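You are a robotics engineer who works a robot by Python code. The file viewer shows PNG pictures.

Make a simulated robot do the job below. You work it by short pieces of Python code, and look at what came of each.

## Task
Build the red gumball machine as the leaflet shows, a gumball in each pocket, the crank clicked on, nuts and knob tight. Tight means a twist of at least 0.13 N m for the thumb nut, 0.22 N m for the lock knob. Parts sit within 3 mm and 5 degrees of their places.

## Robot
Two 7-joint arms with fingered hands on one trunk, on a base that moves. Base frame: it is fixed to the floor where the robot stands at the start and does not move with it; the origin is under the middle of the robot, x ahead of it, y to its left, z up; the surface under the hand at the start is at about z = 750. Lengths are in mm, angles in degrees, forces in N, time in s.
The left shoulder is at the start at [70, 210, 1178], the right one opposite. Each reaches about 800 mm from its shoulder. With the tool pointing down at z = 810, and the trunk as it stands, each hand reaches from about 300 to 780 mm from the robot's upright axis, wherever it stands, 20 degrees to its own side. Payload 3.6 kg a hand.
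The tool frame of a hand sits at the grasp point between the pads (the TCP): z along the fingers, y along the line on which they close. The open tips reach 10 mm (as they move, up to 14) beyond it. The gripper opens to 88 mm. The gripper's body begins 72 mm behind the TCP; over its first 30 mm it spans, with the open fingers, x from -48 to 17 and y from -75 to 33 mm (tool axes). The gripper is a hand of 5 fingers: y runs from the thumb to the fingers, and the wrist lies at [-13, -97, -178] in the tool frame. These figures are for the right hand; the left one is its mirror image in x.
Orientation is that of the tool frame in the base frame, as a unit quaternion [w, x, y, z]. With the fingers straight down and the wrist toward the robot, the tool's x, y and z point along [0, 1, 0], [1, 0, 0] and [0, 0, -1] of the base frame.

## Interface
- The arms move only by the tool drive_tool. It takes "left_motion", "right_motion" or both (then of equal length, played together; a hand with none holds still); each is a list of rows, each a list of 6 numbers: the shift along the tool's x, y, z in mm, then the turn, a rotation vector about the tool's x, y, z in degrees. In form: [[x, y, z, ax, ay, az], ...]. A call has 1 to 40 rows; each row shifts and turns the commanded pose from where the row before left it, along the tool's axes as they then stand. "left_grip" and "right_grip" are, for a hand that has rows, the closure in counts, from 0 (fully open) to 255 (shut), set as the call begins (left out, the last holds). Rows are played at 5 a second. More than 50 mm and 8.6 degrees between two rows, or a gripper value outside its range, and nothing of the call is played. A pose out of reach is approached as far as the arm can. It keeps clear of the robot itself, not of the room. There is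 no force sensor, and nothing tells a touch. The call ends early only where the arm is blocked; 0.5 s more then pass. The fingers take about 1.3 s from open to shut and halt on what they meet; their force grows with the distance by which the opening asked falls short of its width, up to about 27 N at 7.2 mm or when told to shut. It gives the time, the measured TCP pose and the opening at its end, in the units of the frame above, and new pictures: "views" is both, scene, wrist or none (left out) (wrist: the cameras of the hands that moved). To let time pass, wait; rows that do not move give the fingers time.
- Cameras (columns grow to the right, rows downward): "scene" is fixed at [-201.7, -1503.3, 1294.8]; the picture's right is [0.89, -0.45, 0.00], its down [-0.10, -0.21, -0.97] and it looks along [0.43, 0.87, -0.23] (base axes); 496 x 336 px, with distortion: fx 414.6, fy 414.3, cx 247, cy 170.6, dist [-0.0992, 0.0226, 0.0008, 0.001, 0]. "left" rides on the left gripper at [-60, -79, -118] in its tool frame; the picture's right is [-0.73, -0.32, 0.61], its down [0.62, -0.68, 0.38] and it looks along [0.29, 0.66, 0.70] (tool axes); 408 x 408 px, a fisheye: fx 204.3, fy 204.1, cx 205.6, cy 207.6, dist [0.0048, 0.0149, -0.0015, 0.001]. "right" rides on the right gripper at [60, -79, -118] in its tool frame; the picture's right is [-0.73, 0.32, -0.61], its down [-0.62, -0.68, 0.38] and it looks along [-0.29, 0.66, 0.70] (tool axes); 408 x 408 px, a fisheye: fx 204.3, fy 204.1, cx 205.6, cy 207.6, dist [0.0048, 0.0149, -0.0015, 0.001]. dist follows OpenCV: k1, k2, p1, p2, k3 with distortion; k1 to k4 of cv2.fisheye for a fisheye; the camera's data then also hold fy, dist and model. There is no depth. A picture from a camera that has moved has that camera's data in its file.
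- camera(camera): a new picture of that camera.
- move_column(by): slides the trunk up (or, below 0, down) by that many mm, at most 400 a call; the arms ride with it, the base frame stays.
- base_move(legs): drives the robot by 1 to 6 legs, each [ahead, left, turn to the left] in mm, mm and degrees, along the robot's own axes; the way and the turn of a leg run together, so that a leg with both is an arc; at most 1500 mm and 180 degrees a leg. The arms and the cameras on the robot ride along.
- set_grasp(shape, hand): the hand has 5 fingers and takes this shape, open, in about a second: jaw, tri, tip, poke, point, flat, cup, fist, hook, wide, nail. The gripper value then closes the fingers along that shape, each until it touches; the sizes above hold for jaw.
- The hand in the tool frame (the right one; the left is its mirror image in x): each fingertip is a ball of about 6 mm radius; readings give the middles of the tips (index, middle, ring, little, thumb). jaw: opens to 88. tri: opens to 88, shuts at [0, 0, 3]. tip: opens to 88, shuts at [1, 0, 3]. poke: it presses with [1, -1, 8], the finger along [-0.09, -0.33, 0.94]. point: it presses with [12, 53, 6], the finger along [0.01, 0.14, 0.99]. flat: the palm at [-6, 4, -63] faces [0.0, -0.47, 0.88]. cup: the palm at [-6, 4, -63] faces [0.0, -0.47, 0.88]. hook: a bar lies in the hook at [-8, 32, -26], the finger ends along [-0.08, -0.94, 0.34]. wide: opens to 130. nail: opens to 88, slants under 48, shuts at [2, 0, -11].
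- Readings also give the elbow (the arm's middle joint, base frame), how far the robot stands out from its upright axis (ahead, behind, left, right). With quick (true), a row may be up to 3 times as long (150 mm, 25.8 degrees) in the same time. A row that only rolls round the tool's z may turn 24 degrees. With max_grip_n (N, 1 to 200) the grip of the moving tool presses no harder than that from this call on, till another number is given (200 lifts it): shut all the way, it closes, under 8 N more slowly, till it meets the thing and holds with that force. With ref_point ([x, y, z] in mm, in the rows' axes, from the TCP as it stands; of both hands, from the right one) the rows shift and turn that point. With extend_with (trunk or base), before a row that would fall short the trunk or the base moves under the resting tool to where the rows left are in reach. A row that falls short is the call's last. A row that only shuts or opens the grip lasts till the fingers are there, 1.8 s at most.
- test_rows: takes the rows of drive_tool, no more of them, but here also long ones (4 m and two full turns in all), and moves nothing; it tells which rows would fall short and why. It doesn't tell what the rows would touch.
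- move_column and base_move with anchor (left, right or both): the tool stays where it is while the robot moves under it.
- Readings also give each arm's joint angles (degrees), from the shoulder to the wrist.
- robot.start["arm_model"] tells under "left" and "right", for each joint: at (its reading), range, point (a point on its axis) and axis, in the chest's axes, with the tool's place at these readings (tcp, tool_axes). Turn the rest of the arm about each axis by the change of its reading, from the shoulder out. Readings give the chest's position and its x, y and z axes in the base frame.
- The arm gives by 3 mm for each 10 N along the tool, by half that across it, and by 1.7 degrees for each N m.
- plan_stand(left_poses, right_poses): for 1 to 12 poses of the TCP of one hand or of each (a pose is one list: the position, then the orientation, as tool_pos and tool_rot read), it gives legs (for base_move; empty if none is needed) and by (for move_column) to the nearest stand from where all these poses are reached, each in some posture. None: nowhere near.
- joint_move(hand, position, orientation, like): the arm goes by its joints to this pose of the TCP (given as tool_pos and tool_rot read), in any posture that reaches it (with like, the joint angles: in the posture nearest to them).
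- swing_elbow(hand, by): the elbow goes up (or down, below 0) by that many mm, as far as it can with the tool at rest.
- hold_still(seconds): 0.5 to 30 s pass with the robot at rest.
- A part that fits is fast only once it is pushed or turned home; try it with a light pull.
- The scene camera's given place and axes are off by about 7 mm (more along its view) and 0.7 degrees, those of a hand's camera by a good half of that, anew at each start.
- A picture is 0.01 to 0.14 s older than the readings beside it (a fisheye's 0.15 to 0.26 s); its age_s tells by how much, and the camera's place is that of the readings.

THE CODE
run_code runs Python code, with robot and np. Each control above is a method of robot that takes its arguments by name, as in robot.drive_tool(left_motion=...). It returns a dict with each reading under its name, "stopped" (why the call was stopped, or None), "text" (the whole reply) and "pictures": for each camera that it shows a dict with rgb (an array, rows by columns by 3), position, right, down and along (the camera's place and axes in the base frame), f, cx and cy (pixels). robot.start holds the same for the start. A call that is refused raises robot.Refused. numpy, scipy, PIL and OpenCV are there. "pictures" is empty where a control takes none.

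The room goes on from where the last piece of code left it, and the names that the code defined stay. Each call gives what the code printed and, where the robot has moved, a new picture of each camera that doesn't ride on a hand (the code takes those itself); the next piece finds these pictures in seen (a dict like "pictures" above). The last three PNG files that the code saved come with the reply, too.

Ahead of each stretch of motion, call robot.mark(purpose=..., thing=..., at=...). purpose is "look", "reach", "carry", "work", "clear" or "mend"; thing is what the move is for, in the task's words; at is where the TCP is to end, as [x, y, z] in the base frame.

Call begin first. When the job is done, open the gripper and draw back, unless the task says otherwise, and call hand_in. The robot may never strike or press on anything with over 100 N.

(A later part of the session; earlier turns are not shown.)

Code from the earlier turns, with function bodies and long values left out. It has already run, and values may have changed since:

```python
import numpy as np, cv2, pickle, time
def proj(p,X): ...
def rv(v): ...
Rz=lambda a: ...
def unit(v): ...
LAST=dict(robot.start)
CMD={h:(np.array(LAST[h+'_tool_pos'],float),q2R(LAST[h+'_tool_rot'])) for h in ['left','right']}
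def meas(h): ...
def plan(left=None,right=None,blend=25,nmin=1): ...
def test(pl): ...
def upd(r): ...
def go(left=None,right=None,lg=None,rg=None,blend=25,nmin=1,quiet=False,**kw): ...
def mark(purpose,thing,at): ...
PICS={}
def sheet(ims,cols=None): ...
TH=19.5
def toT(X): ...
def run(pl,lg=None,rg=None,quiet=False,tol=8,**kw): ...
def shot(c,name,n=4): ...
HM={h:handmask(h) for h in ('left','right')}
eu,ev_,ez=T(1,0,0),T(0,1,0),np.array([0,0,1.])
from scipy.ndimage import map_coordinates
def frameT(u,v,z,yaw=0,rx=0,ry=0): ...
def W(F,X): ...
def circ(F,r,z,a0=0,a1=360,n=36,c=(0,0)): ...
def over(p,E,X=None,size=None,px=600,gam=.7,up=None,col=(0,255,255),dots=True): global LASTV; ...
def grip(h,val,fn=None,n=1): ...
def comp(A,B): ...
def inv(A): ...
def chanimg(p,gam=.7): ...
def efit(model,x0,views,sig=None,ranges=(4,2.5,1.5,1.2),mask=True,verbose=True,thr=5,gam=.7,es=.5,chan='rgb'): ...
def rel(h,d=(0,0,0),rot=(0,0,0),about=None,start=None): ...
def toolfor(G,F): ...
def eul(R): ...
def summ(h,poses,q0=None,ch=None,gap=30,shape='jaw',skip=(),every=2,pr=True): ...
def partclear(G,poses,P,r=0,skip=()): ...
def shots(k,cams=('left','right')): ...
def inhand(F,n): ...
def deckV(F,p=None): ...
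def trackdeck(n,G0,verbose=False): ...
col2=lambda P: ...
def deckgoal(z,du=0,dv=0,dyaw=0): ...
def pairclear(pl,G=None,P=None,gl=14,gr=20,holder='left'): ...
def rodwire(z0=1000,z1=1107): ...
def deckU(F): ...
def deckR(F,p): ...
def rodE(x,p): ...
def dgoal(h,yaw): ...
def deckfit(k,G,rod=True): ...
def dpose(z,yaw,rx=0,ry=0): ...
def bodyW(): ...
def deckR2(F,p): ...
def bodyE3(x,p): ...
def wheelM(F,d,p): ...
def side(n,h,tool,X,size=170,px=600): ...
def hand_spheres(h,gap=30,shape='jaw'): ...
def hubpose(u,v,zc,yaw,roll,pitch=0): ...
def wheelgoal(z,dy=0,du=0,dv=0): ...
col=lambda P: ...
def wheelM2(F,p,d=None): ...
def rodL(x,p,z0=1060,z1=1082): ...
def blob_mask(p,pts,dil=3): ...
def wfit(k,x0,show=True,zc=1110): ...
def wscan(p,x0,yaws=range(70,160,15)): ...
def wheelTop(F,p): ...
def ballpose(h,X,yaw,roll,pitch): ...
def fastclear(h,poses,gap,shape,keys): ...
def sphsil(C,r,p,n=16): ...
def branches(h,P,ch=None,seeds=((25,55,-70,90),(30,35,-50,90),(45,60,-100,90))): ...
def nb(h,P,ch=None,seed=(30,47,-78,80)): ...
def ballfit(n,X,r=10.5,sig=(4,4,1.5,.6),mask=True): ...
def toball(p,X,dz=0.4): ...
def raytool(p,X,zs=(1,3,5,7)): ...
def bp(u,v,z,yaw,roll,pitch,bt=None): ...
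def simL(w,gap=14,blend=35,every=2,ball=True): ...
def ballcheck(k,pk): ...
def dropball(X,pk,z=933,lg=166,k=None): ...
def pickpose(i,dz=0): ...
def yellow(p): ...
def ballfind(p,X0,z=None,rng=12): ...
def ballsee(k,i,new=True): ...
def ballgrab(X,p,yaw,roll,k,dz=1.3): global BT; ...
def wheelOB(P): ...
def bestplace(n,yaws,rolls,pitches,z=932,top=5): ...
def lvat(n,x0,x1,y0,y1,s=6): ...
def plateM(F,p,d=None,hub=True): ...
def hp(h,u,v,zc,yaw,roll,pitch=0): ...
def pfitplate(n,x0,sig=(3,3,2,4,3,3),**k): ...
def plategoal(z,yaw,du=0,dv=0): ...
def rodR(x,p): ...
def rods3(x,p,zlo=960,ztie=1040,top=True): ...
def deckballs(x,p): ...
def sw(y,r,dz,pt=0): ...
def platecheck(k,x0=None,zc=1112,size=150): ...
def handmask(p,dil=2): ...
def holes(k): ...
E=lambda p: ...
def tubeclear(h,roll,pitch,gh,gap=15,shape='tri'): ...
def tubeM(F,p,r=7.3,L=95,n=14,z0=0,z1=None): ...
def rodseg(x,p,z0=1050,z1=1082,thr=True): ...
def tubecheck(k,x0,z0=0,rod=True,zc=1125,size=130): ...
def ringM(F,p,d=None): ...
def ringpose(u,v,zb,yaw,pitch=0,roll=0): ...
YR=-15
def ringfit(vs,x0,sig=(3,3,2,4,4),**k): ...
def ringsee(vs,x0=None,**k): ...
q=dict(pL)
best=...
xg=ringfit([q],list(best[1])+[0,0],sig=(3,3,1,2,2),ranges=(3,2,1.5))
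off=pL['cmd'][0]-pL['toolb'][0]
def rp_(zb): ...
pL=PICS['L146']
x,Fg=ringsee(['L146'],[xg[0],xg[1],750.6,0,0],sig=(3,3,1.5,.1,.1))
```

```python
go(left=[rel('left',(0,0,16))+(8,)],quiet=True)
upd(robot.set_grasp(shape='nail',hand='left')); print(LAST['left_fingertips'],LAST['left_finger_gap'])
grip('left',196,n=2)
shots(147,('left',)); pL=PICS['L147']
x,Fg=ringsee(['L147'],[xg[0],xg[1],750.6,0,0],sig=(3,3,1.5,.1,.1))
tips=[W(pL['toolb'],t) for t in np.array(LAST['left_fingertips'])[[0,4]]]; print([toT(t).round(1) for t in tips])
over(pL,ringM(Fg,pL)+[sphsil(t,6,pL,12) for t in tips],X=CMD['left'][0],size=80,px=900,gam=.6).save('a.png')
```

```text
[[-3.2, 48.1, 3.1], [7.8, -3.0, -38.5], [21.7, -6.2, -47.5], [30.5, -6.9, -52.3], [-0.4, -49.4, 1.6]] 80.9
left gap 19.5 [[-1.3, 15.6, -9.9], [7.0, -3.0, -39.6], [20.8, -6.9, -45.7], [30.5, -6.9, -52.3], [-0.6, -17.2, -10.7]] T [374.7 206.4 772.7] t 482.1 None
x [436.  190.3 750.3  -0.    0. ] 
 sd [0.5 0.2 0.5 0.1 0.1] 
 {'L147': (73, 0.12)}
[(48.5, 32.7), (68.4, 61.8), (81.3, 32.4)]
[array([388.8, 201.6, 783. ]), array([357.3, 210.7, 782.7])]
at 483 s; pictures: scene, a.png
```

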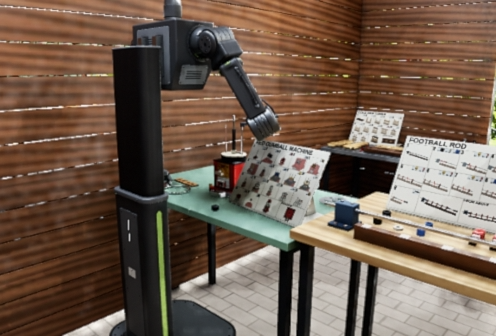

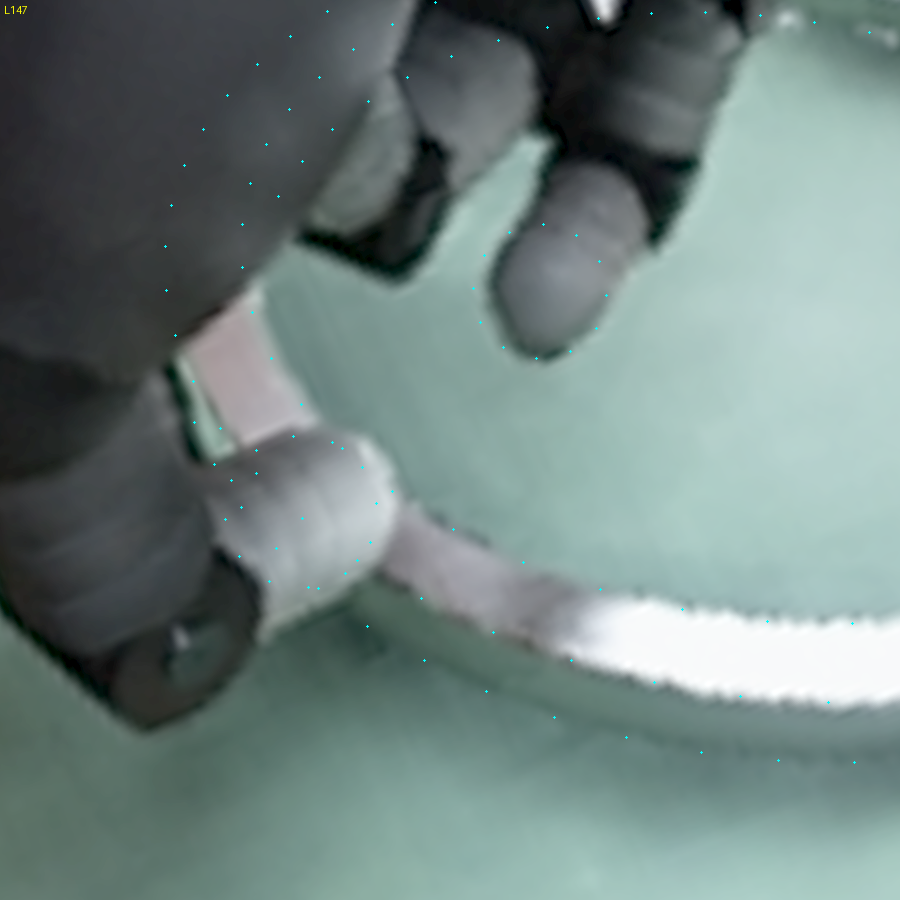

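```python
go(left=[(CMD['left'][0]+CMD['left'][1]@np.array([0,.6,0])+[0,0,-20],CMD['left'][1],6),(CMD['left'][0]+CMD['left'][1]@np.array([0,.6,0])+[0,0,-27.3],CMD['left'][1],2.5)],blend=1)
print([toT(W(meas('left'),t)).round(1) for t in np.array(LAST['left_fingertips'])[[0,4]]],LAST['left_fingertips'])
shots(148,('left',)); pL=PICS['L148']
x,Fg=ringsee(['L148'],[xg[0],xg[1],750.6,0,0],sig=(3,3,1.5,.1,.1))
tips=[W(pL['toolb'],t) for t in np.array(LAST['left_fingertips'])[[0,4]]]
over(pL,ringM(Fg,pL)+[sphsil(t,6,pL,12) for t in tips],X=CMD['left'][0]+[0,0,10],size=70,px=800,gam=.6).save('a.png')
```

```text
left T [375.6 205.9 746.9] errT [ 0.   1.2 -0.4] rerr [ 0.3 -0.  -0. ] gap 19.5 
   q [17.3, 53.3, -111.5, 81.8, -62.8, -45.4, 140.6] elbowT [ 301.5  344.1 1194. ]
t 484.5 chestT [ 182.7  -94.  1393.5] stopped None
[array([390. , 200.7, 757.3]), array([358.5, 209.9, 757. ])] [[-1.3, 15.6, -9.9], [7.0, -3.0, -39.6], [20.8, -6.9, -45.7], [30.5, -6.9, -52.3], [-0.6, -17.2, -10.7]]
x [436.9 189.8 750.7  -0.   -0. ] 
 sd [0.7 0.3 0.5 0.1 0.1] 
 {'L148': (68, 0.13)}
[(48.2, 5.9), (68.1, 35.0), (80.7, 6.2)]
at 485 s; pictures: scene, a.png
```

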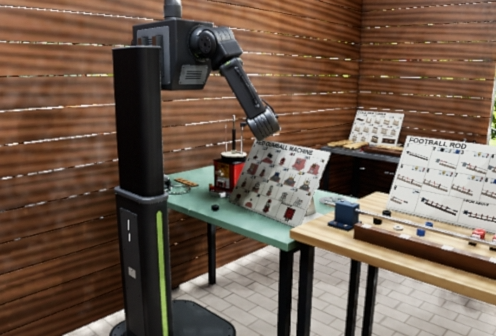

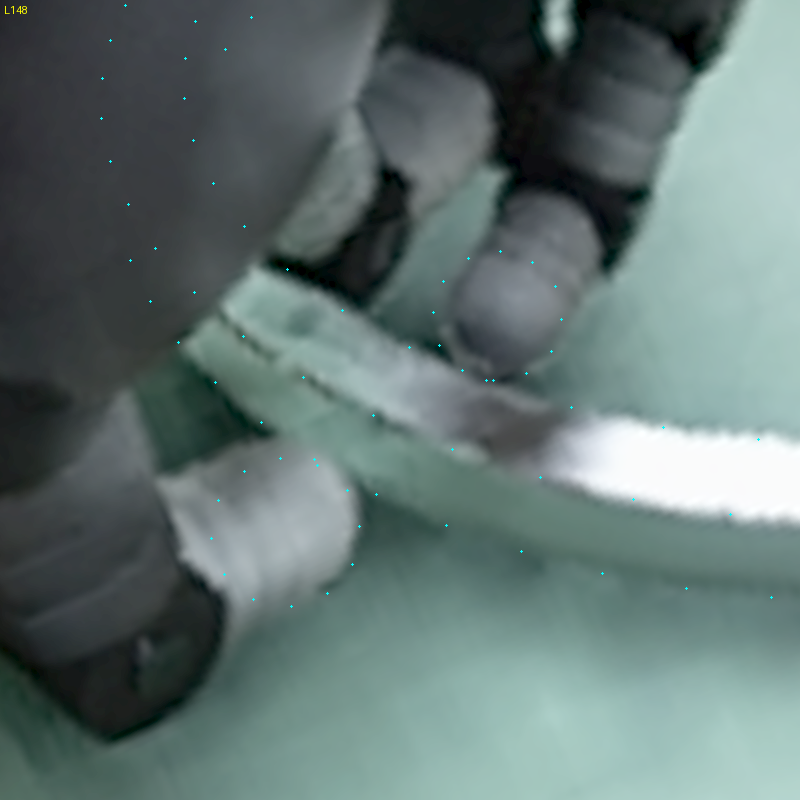

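```python
grip('left',255,14,n=3)
shots(149,('left',)); pL=PICS['L149']
x,Fg=ringsee(['L149'],x,sig=(3,3,1.5,3,3),ranges=(5,3,2,1.5)); GR=comp(inv(pL['toolb']),Fg)
tips=[W(pL['toolb'],t) for t in np.array(LAST['left_fingertips'])[[0,4]]]
sheet([over(pL,ringM(Fg,pL)+[sphsil(t,6,pL,12) for t in tips],X=CMD['left'][0]+[0,0,10],size=70,px=800,gam=.6),over(pL,ringM(Fg,pL),px=800)]).save('a.png')
```

```text
left gap 5.3 [[-4.6, 6.3, -10.1], [6.0, -3.2, -41.4], [20.8, -6.7, -49.4], [29.6, -6.9, -54.2], [-2.3, -10.5, -12.2]] T [374.9 206.4 745.1] t 486.3 None
x [436.3 185.8 750.3   0.5   0. ] 
 sd [1.2 0.4 0.9 0.3 0.3] 
 {'L149': (71, 0.14)}
[(57.8, 5.5), (69.6, 40.8), (74.1, 6.3)]
at 487 s; pictures: scene, a.png
```

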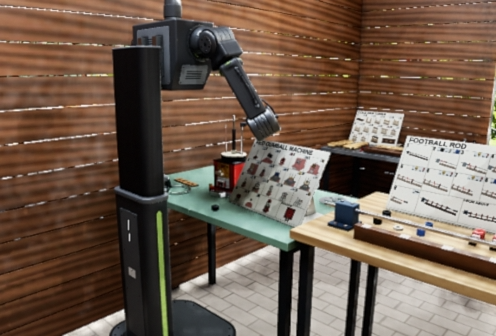

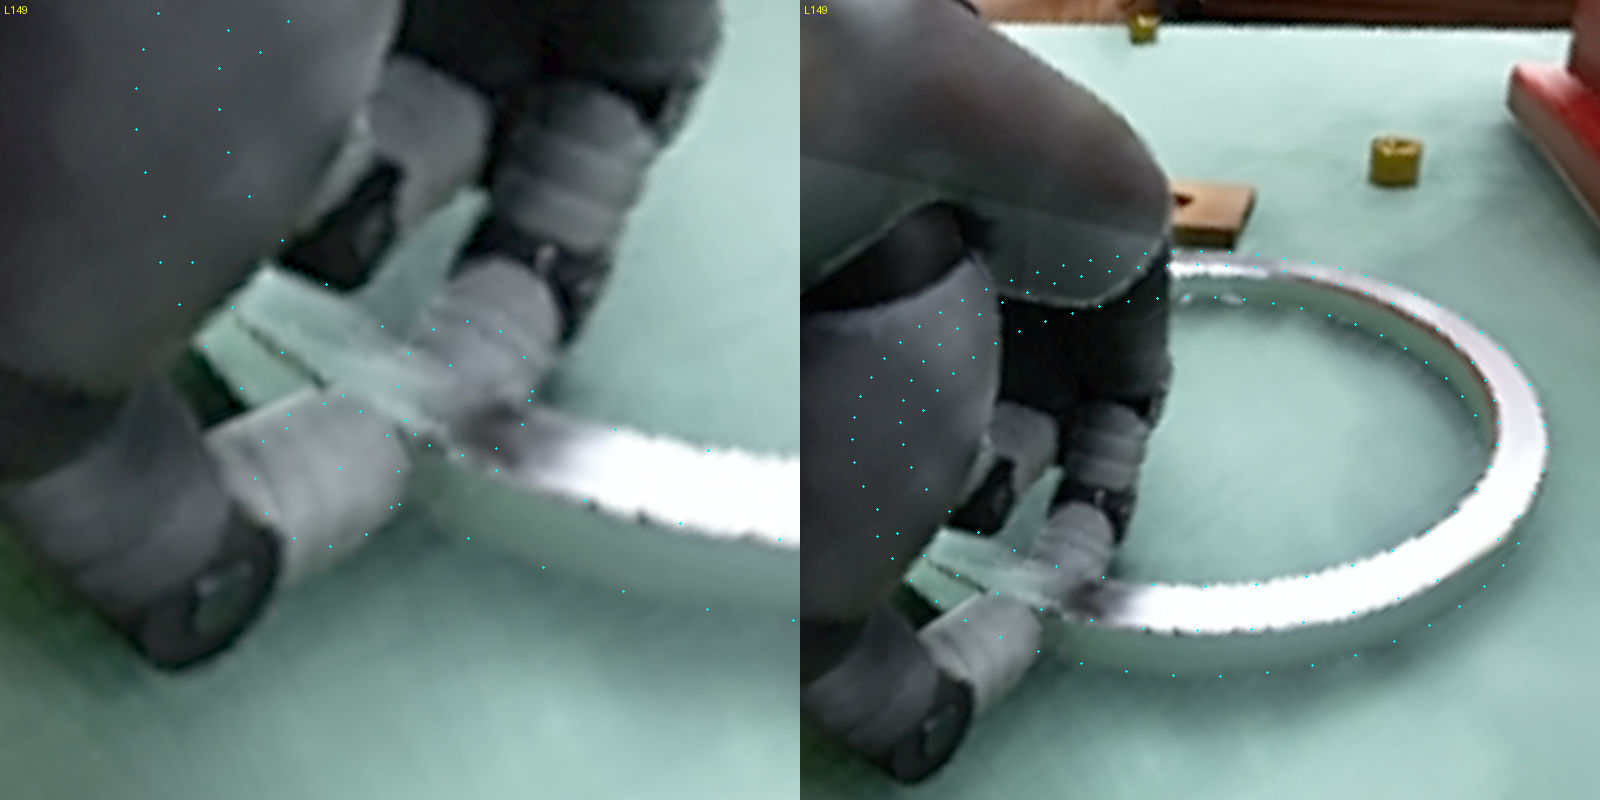

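```python
mark('carry','ring',ringpose(622,-9.6,930,-10)[0])
go(left=[rel('left',(0,0,24))+(6,)])
shots(150,('left',)); pL=PICS['L150']; print(LAST['left_fingertips'])
sheet([over(pL,ringM(comp(pL['toolb'],GR),pL),px=900,gam=.8),over(pL,[],X=CMD['left'][0]+[0,0,10],size=70,px=900,gam=.6)]).save('a.png')
```

```text
left T [375.3 206.8 767.8] errT [-0.3  2.  -3.5] rerr [ 0.4  0.  -0. ] gap 2.9 
   q [19.6, 57.1, -113.1, 88.8, -60.2, -46.4, 136.6] elbowT [ 304.3  359.1 1213. ]
t 488.3 chestT [ 183.7  -93.5 1393.3] stopped None
[[-3.7, 6.8, -10.3], [7.2, -2.3, -49.1], [20.9, -4.8, -55.4], [31.2, -5.5, -59.0], [-2.1, -10.4, -12.5]]
at 489 s; pictures: scene, a.png
```

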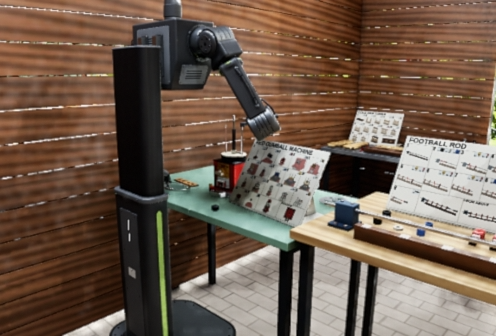

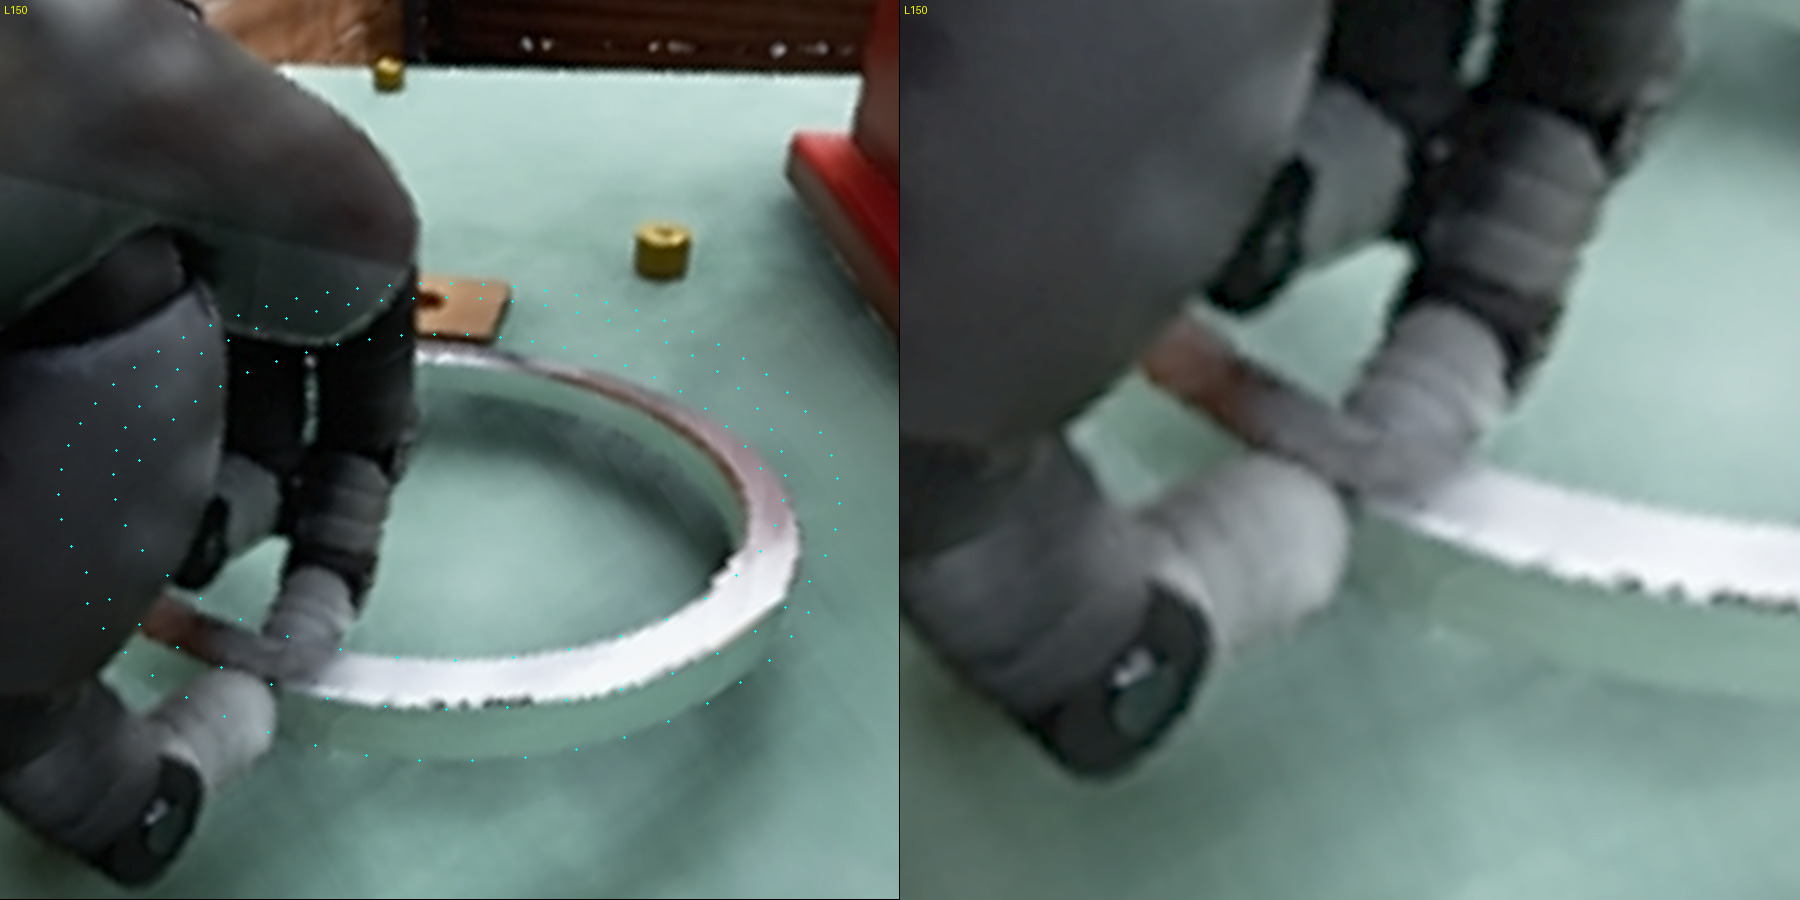

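```python
def ringscan(vs,G=None,tilts=(0,6,12,18,24,32),rolls=(-8,0,8),show=True):
    p=PICS[vs[0]]; q=dict(p); q['mask']=handmask(p) if p['cam']=='left' else np.zeros_like(HM['left']); G=G or GR; F0=comp(p['toolb'],G); gp=W(p['toolb'],[-3,-2,-11]); xa=unit(np.cross(ez,gp-F0[0])); ya=unit(F0[0]-gp); best=None
    import cv2
    img=chanimg(p,.7); g=np.sqrt(sum(cv2.Sobel(img[...,c].astype(np.float32),cv2.CV_32F,1,0)**2+cv2.Sobel(img[...,c].astype(np.float32),cv2.CV_32F,0,1)**2 for c in range(img.shape[2]))); g[q['mask']>0]=30
    for t in tilts:
        for r in rolls:
            Q=rv(-xa*t)@rv(ya*r); F=(gp+Q@(F0[0]-gp),Q@F0[1]); n_=F[1][:,2]@Rz(TH); x0=list(toT(F[0]))+[-np.degrees(np.arcsin(n_[1])),np.degrees(np.arcsin(n_[0]))]
            x=ringfit([q],x0,sig=(3,3,3,5,5),ranges=(6,4,3,2),verbose=False)
            uv=proj(p,np.vstack(ringM(frameT(*x[:3],0,*x[3:]),p)[:2])); s=np.minimum(map_coordinates(g,[uv[:,1],uv[:,0]],order=1),200).mean()
            if best is None or s>best[0]: best=(s,x)
    x,Fg=ringsee([q]+list(vs[1:]),best[1],sig=(3,3,3,5,5),ranges=(3,2,1.5))
    if show: sheet([over(n,ringM(Fg,PICS[n]),px=900,gam=.8) for n in vs]).save('a.png')
    print('lowest',W(Fg,circ((np.zeros(3),np.eye(3)),68.5,0,n=36))[:,2].min().round(1))
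    return x,Fg
x,Fg=ringscan(['L150'],tilts=(4,8,12,16),rolls=(0,))
```

```text
x [436.5 192.2 764.    3.    6.6] 
 sd [1.4 0.4 1.1 0.3 0.3] 
 {'L150': (73, 0.18)}
[(58.3, 7.8), (73.4, 44.6), (75.4, 7.3)]
lowest 755.4
at 489 s; pictures: a.png
```

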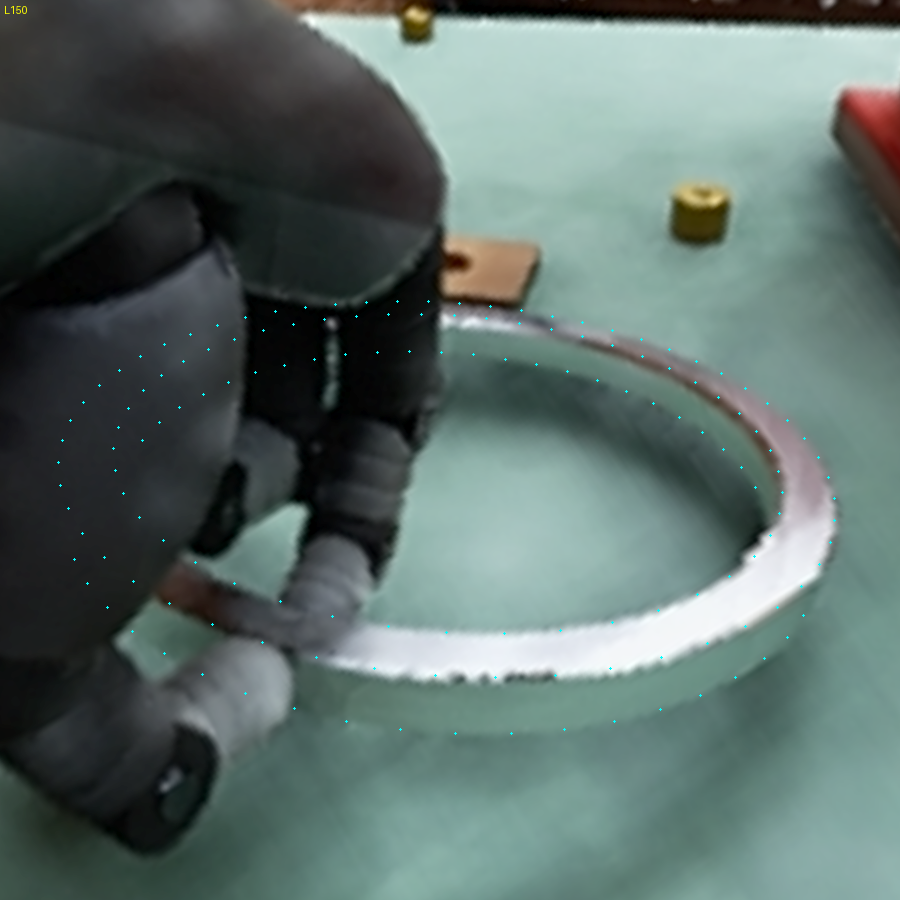

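```python
upd(robot.hold_still(seconds=1.5)); shot('left','L151'); print(LAST['left_fingertips'])
x2,Fg=ringsee(['L151'],x,sig=(3,3,3,5,5),ranges=(5,3,2,1.5)); print(W(Fg,circ((np.zeros(3),np.eye(3)),68.5,0,n=36))[:,2].min().round(1))
pL=PICS['L151']
sheet([over(pL,ringM(Fg,pL),px=900,gam=.8),over(pL,[],X=CMD['left'][0]+[0,0,10],size=70,px=900,gam=.6)]).save('a.png')
```

```text
[[-3.7, 6.8, -10.3], [7.2, -2.3, -49.1], [20.4, -3.1, -54.3], [31.2, -5.5, -59.0], [-2.1, -10.4, -12.5]]
x [436.8 192.8 765.    3.1   5.4] 
 sd [1.5 0.4 1.2 0.4 0.3] 
 {'L151': (67, 0.23)}
[(58.3, 8.0), (72.5, 44.9), (75.4, 7.8)]
757.5
at 490 s; pictures: scene, a.png
```

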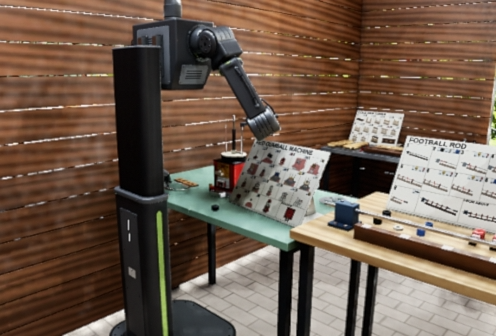

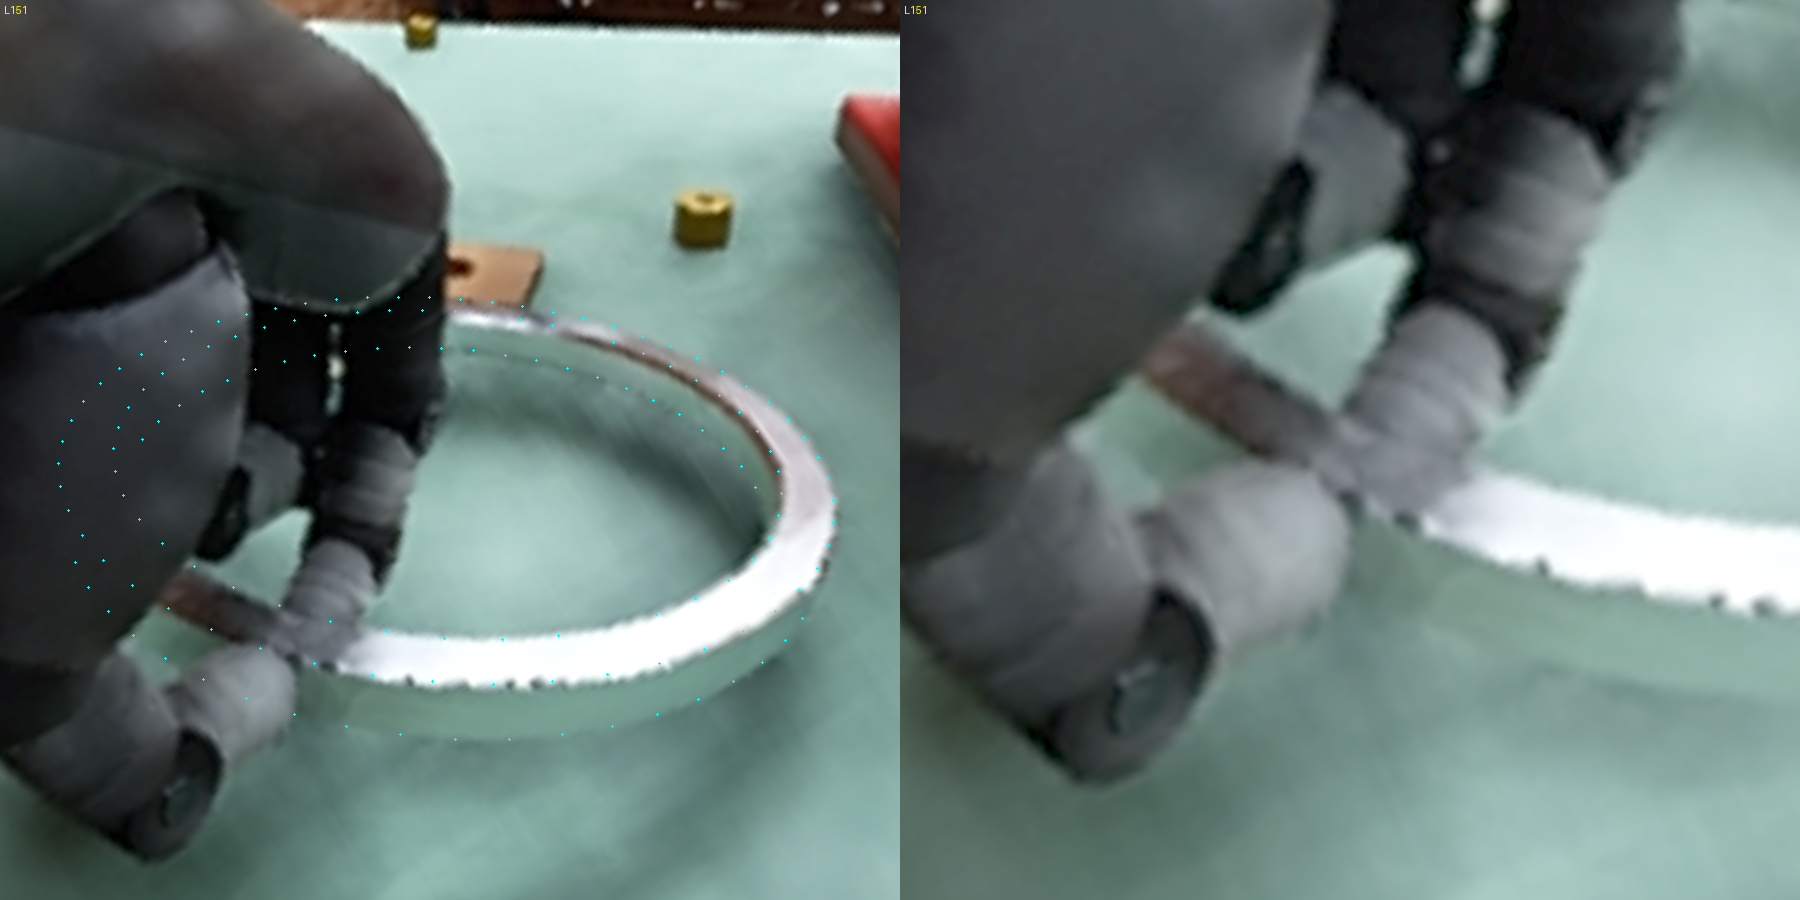

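```python
GR=comp(inv(pL['toolb']),frameT(436.5,192.5,764.6,0,3.1,6.0))
PRG=np.array([[r*np.cos(t),r*np.sin(t),z] for t in np.linspace(0,2*np.pi,48,endpoint=False) for r,z in ((60,0),(68.5,0),(68.5,9.6))])
def rg(u,v,z,yaw,tilt=1):
    F=frameT(u,v,z,yaw); ax=F[1]@unit(np.cross(ez,-inv(GR)[0]*[1,1,0])); return toolfor(GR,(F[0],rv(ax*tilt)@F[1]))
w=[rg(445,190,830,0,3)+(14,),rg(500,150,1040,-15)+(26,),rg(555,75,1135,-27)+(24,),rg(622,-9.6,1135,-25)+(20,),rg(622,-9.6,1078,0)+(10,)]
print([eul(a[1]) for a in w])
pl=plan(left=w,blend=35); print(len(pl['left'])); summ('left',pl['left'],gap=6,shape='nail',every=3); print(partclear(GR,pl['left'],PRG)); print(min(pairclear({'left':pl['left'],'right':[CMD['right']]*len(pl['left'])},GR,PRG,6,28),key=lambda a:a[1])); print(test(pl)[:30])
```

```text
[array([-15.1,  -1.3,  -5.5]), array([-30.1,  -1.2,  -7.5]), array([-42.1,  -1.2,  -7.5]), array([-40.1,  -1.2,  -7.5]), array([-15.1,  -1.2,  -7.5])]
35
left
[[  20.2   58.8 -113.1   91.2  -60.6  -46.6  136.4    0.2  302.9  363.9 1219. ]
 [  21.9   65.3 -113.2  100.5  -62.1  -47.8  134.3    0.3  297.2  382.9 1247.9]
 [  27.7   75.7 -113.   114.8  -60.1  -42.8  125.3    0.   287.8  406.1 1298.5]
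 [  34.7   87.5 -110.8  128.5  -52.5  -33.3  112.4    0.   265.4  420.6 1354.4]
 [  39.2   98.4 -102.9  139.5  -32.8  -22.6   92.6    0.1  235.   422.9 1402.7]
 [   8.4  100.8  -58.5  143.    -3.3  -16.7   72.5   10.4  260.7  421.3 1428.8]
 [ -26.8  112.2  -11.2  143.    11.7  -13.4   73.7   16.4  326.   401.6 1479.6]
 [ -50.8  119.4   18.5  143.    13.3  -26.6   82.9    5.8  391.2  378.2 1472.8]
 [ -59.6  132.1   28.8  140.5    9.6  -35.7   98.6    0.   450.3  333.7 1481.2]
 [ -62.6  140.5   27.2  141.4    3.6  -46.5  114.5    0.1  480.4  300.6 1483.6]
 [ -65.   146.    26.9  141.5    3.9  -53.9  123.8    7.7  499.1  276.3 1481. ]
 [ -65.   146.    26.8  141.4    6.8  -54.6  127.7   29.9  499.1  276.3 1481. ]
 [ -65.   146.    26.8  141.4    7.4  -54.7  128.4   33.6  499.1  276.3 1481. ]]
[((19, 0), 'table'), ((27, 32), 'rod'), ((42, 0), 'lid'), ((48, 34), 'ties'), ((50, 34), 'spacer')]
[((16, 34), 'ties'), ((18, 0), 'table'), ((20, 0), 'lid'), ((24, 0), 'balls')]
(120, 29)
35 rows: left hand would fall short: row 15, 16, 17, 18, 19 (row 15: joint 4 at its end (1 is at the shoulder); short by 7.0 mm and 0.0 degrees; another posture of the arm reaches the last pose; with extend_with the robot looks for a place from which the rows are in reach)
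left fingertips at the last pose, as now bent (base frame): [[532.0, 189.0, 1084.0], [517.0, 198.0, 1122.0], [514.0, 212.0, 1127.0], [511.0, 222.0, 1131.0], [515.0, 189.0, 1084.0]]
left hand would fall short: ro
at 490 s; pictures: scene
```

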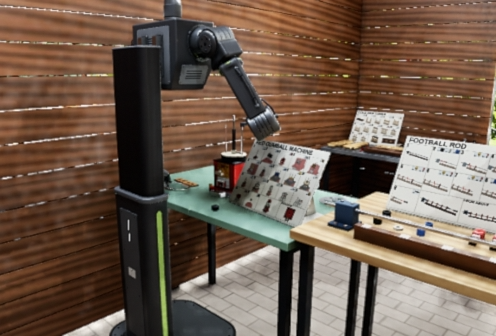

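```python
w=[rg(455,195,830,0,3)+(14,),rg(570,205,990,-12)+(28,),rg(635,150,1135,-30)+(24,),rg(622,-9.6,1135,-35)+(20,),rg(622,-9.6,1075,-20)+(10,)]
pl=plan(left=w,blend=35); print(len(pl['left'])); summ('left',pl['left'],gap=6,shape='nail',every=3); print(partclear(GR,pl['left'],PRG)); print(min(pairclear({'left':pl['left'],'right':[CMD['right']]*len(pl['left'])},GR,PRG,6,28),key=lambda a:a[1])); print(test(pl)[:30])
print([ (round(toT(comp(q,GR)[0])[1]),round(W(comp(q,GR),PRG)[:,2].min())) for q in pl['left'][-18:]])
```

```text
34
left
[[  20.3   58.8 -113.1   91.1  -60.6  -46.3  136.4    0.2  303.3  363.8 1219.1]
 [  22.8   65.3 -112.9   99.6  -61.9  -46.4  134.8    0.3  299.4  382.8 1248.5]
 [  30.3   75.2 -111.6  110.1  -60.2  -38.   128.9    0.   294.2  405.1 1298.1]
 [  40.3   85.1 -108.   118.   -51.7  -23.6  118.5    0.   278.6  418.7 1347. ]
 [  48.    91.7 -100.4  122.3  -14.   -10.1   81.6    0.1  261.9  422.8 1376.6]
 [  34.4   93.9  -72.8  125.4   66.1  -13.     4.2    0.1  261.8  423.3 1392.8]
 [  39.7   92.   -62.7  124.8   93.4  -27.2  -19.5    0.   270.6  422.8 1390.7]
 [  41.6   84.8  -60.7  129.7   78.3  -33.7   -3.2    0.   296.5  418.6 1363.7]
 [  42.8   75.3  -60.5  133.6   64.3  -41.4   10.8    0.   330.9  405.7 1328.3]
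 [  42.    66.2  -61.4  135.5   51.9  -48.5   22.     0.   359.7  385.8 1293.5]
 [  35.7   63.3  -61.9  136.3   37.   -51.    34.1    0.   355.9  378.  1271.1]
 [  30.4   60.1  -62.1  136.    25.7  -54.2   42.4    0.1  351.3  368.7 1249.7]]
[((19, 0), 'table'), ((27, 32), 'rod'), ((35, 33), 'ties'), ((41, 0), 'lid'), ((48, 33), 'spacer')]
[((13, 33), 'ties'), ((18, 0), 'table'), ((19, 1), 'lid'), ((23, 0), 'balls')]
(127, 29)
34 rows: every row is in reach
left fingertips at the last pose, as now bent (base frame): [[532.0, 209.0, 1082.0], [522.0, 223.0, 1119.0], [524.0, 237.0, 1125.0], [524.0, 247.0, 1128.0], [516.0, 214.0, 1081.0]]
every row is in reach
left fin
[(168, 1085), (161, 1105), (153, 1125), (134, 1134), (114, 1134), (95, 1134), (75, 1134), (55, 1134), (35, 1134), (15, 1134), (-5, 1133), (-10, 1125), (-10, 1116), (-10, 1107), (-10, 1097), (-10, 1088), (-10, 1078), (-10, 1074)]
at 490 s; pictures: scene
```

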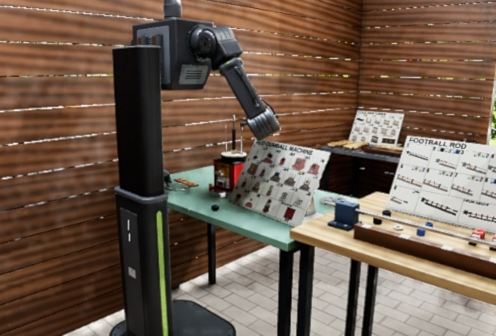

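```python
w=[rg(455,195,830,2,3)+(14,),rg(570,200,990,6)+(28,),rg(632,135,1135,-8)+(22,),rg(630,110,1136,-12)+(14,)]
pl=plan(left=w,blend=35); print(len(pl['left'])); S=summ('left',pl['left'],gap=6,shape='nail',every=3); print(partclear(GR,pl['left'],PRG)); t_=test(pl)
if t_.startswith('every') and S[:,5].max()<-17:
    run(pl); shots(152); print(LAST['left_fingertips']); x,Fg=ringscan(['L152','R152'],tilts=(0,5),rolls=(0,))
```

```text
22
left
[[  20.2   58.7 -113.    91.1  -60.4  -46.5  136.4    0.2  303.2  363.6 1218.8]
 [  22.3   64.8 -112.6  100.   -60.3  -47.6  134.4    0.2  299.1  381.7 1246.4]
 [  28.4   73.4 -110.9  112.2  -53.3  -44.8  126.4    0.   295.8  401.5 1288.6]
 [  37.1   81.6 -107.8  123.5  -38.6  -40.4  113.8    0.   287.2  414.9 1331. ]
 [  46.1   87.6 -103.2  131.5  -18.5  -36.9   97.1    0.   275.9  420.6 1360.3]
 [  53.2   90.6  -97.4  137.     4.5  -34.5   76.     0.   269.1  422.4 1375.3]
 [  59.9   90.8  -89.6  139.6   30.4  -36.4   55.1    0.   272.5  422.5 1381.4]
 [  63.    87.1  -86.3  140.2   40.7  -39.1   45.9    0.1  291.2  420.3 1375.2]]
[((19, 0), 'table'), ((41, 0), 'lid'), ((112, 21), 'ties'), ((126, 0), 'balls'), ((134, 21), 'rod')]
[((18, 0), 'table'), ((19, 1), 'lid'), ((23, 0), 'balls'), ((52, 16), 'ties')]
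22 rows: every row is in reach
left fingertips at the last pose, as now bent (base frame): [[499.0, 316.0, 1143.0], [487.0, 328.0, 1180.0], [487.0, 343.0, 1186.0], [485.0, 353.0, 1189.0], [482.0, 319.0, 1143.0]]
left T [ 570.8  137.3 1131. ] errT [-2.   0.6 -2.7] rerr [0.4 0.  0.3] gap 3.1 
   q [55.1, 87.1, -78.9, 140.9, 39.3, -40.0, 46.8] elbowT [ 291.9  419.  1374.2]
t 495.1 chestT [ 183.8  -93.7 1394.6] stopped None
[[-2.6, 5.6, -10.2], [7.2, -2.3, -49.1], [20.4, -3.1, -54.3], [31.2, -5.5, -59.0], [-2.3, -9.3, -12.2]]
x [ 625.7  106.3 1128.8    6.5    5. ] 
 sd [0.2 0.3 0.1 0.1 0.1] 
 {'L152': (60, 0.36), 'R152': (108, 0.44)}
[(59.4, 6.2), (78.0, 41.0), (74.3, 4.4)]
lowest 1119.0
at 496 s; pictures: scene, a.png
```

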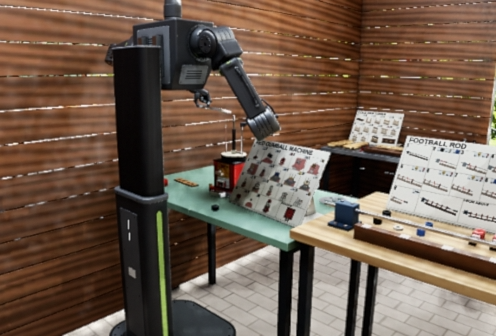

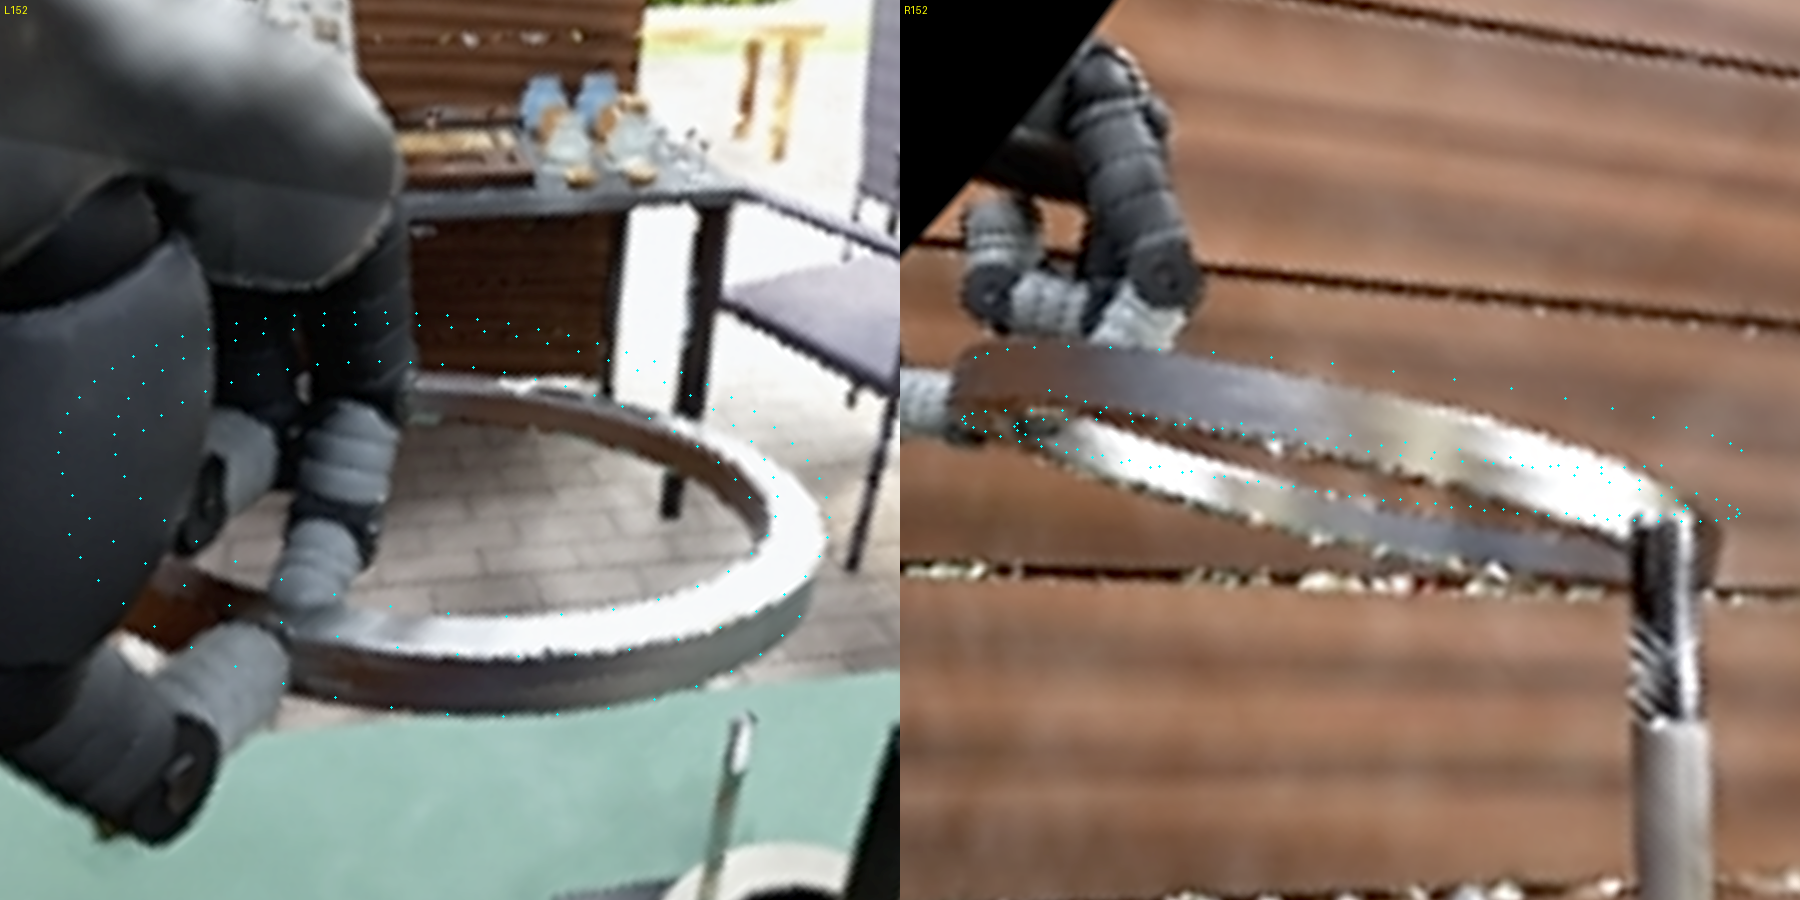

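```python
x,Fg=ringscan(['L152','R152'],tilts=(10,14,18),rolls=(-4,0,4))
```

```text
x [ 622.2  108.4 1123.     5.4   12. ] 
 sd [0.2 0.2 0.1 0.1 0.1] 
 {'L152': (72, 0.33), 'R152': (147, 0.47)}
[(57.0, 6.9), (78.6, 40.5), (71.7, 3.6)]
lowest 1107.5
at 496 s; pictures: a.png
```

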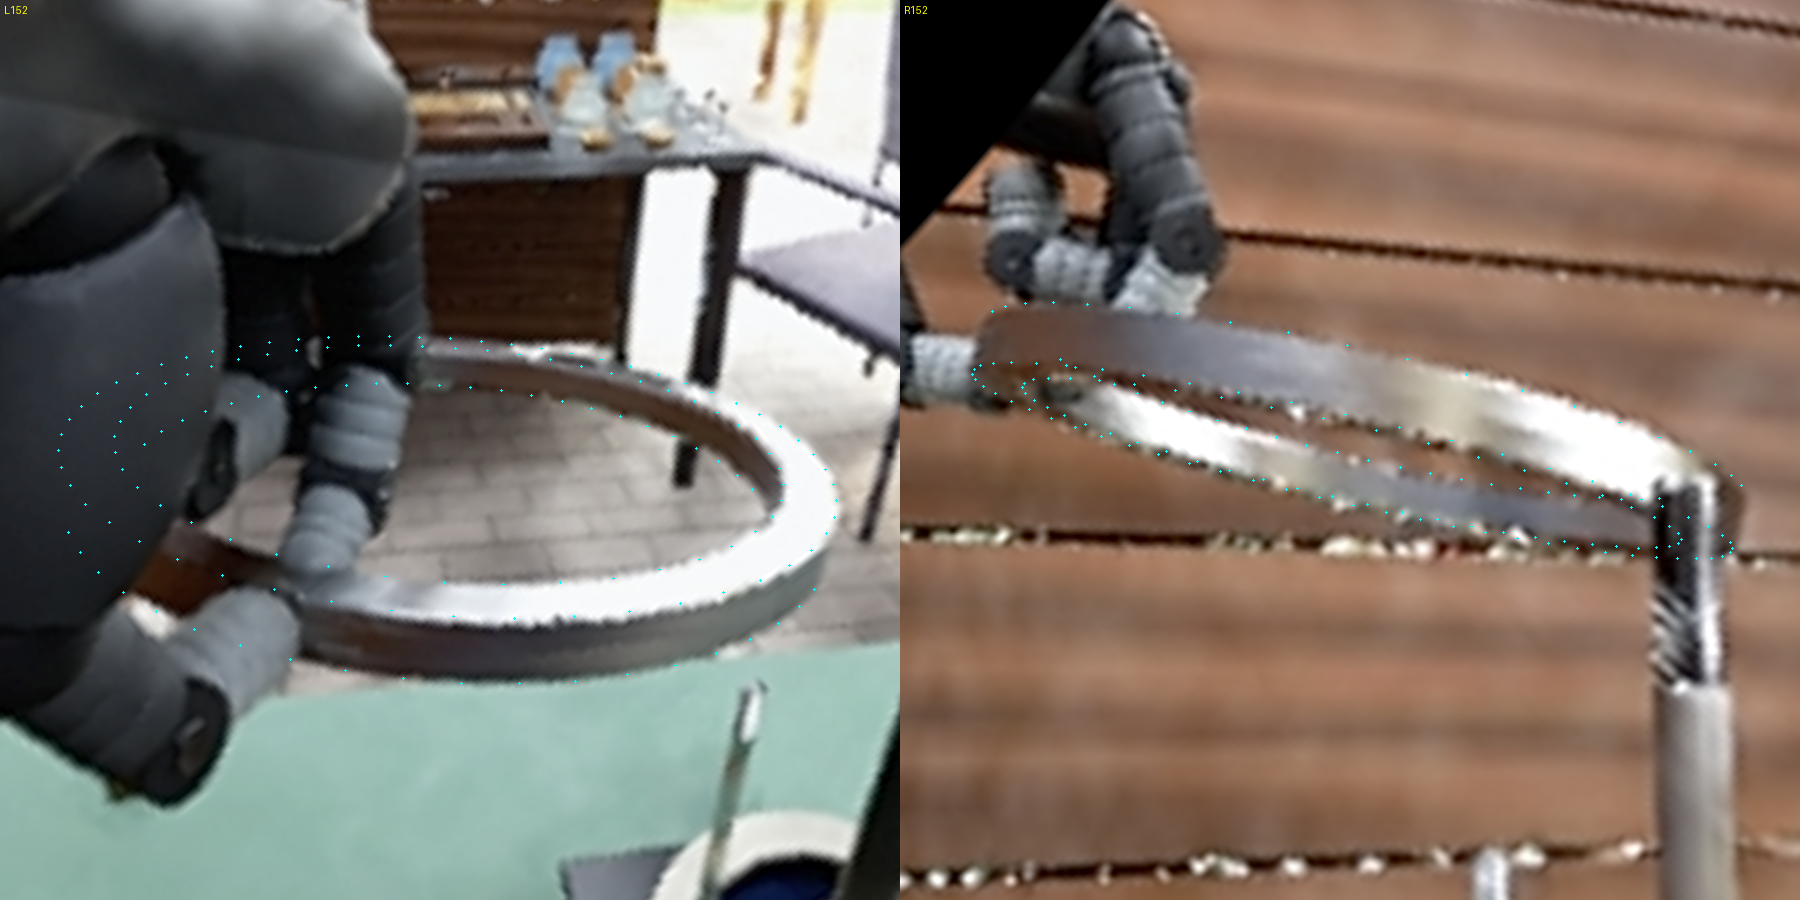

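```python
pL=PICS['L152']
def setGR(p,x,yawF):
    global GR
    GR=comp(inv(p['toolb']),frameT(x[0],x[1],x[2],yawF,x[3],x[4]))
setGR(pL,x,eul(pL['toolb'][1])[0]+15)
w=[rg(630,90,1142,-16,4)+(14,),rg(622,-9.6,1140,-33,4)+(20,),rg(622,-9.6,1082,-20,4)+(12,)]
print([eul(a[1]) for a in w])
pl=plan(left=w,blend=20); print(len(pl['left'])); S=summ('left',pl['left'],gap=6,shape='nail',every=3); print(partclear(GR,pl['left'],PRG)); t_=test(pl)
print([ (round(toT(comp(q,GR)[0])[1]),round(W(comp(q,GR),PRG)[:,2].min())) for q in pl['left']])
```

```text
[array([-31.1,  -0.3, -16.4]), array([-48.1,  -0.3, -16.4]), array([-35.1,  -0.3, -16.4])]
13
left
[[  54.9   87.3  -79.   140.3   38.1  -37.2   46.6    0.2  289.   420.2 1374.8]
 [  53.4   85.1  -79.9  140.1   29.2  -30.2   48.6    0.   297.8  418.3 1366.4]
 [  57.2   74.8  -81.3  137.7   39.4  -31.8   35.3    0.   343.9  403.7 1340.1]
 [  48.8   69.7  -79.6  137.7   22.2  -37.3   48.5    0.   354.5  392.9 1311. ]
 [  40.7   65.8  -78.2  137.     8.2  -43.6   59.     0.2  354.3  383.3 1283.9]]
[((28, 12), 'rod'), ((38, 12), 'ties'), ((51, 12), 'spacer'), ((135, 12), 'wheel'), ((144, 12), 'deck')]
[((17, 12), 'ties'), ((31, 4), 'rod'), ((63, 12), 'spacer'), ((82, 12), 'leaf')]
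13 rows: every row is in reach
left fingertips at the last pose, as now bent (base frame): [[535.0, 212.0, 1091.0], [520.0, 227.0, 1126.0], [521.0, 241.0, 1131.0], [520.0, 252.0, 1134.0], [520.0, 218.0, 1088.0]]
[(105, 1115), (98, 1125), (91, 1134), (70, 1137), (47, 1136), (25, 1136), (3, 1135), (-10, 1128), (-10, 1117), (-10, 1106), (-10, 1094), (-10, 1083), (-10, 1077)]
at 496 s; pictures: scene
```

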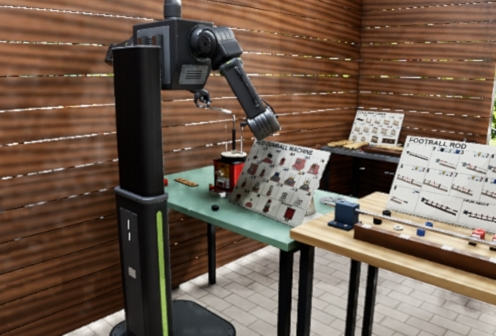

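```python
run(pl); shots(153); print(LAST['left_fingertips']); x,Fg=ringscan(['L153','R153'],tilts=(-4,0,5,10),rolls=(0,))
```

```text
left T [ 575.1   26.2 1077.9] errT [ 0.3  0.5 -3.6] rerr [ 0.1 -0.3  0. ] gap 3.1 
   q [41.0, 65.8, -78.9, 137.4, 6.9, -44.0, 59.7] elbowT [ 355.9  381.9 1283.8]
t 498.6 chestT [ 183.8  -94.1 1394.1] stopped None
[[-2.6, 5.6, -10.2], [7.2, -2.3, -49.1], [20.4, -3.1, -54.3], [31.2, -5.5, -59.0], [-2.8, -10.2, -11.9]]
x [ 622.7  -10.7 1072.6    4.8    7.7] 
 sd [0.3 0.3 0.1 0.1 0.1] 
 {'L153': (53, 0.29), 'R153': (101, 0.38)}
[(59.8, 7.6), (84.3, 39.3), (74.8, 2.3)]
lowest 1061.8
at 499 s; pictures: scene, a.png
```

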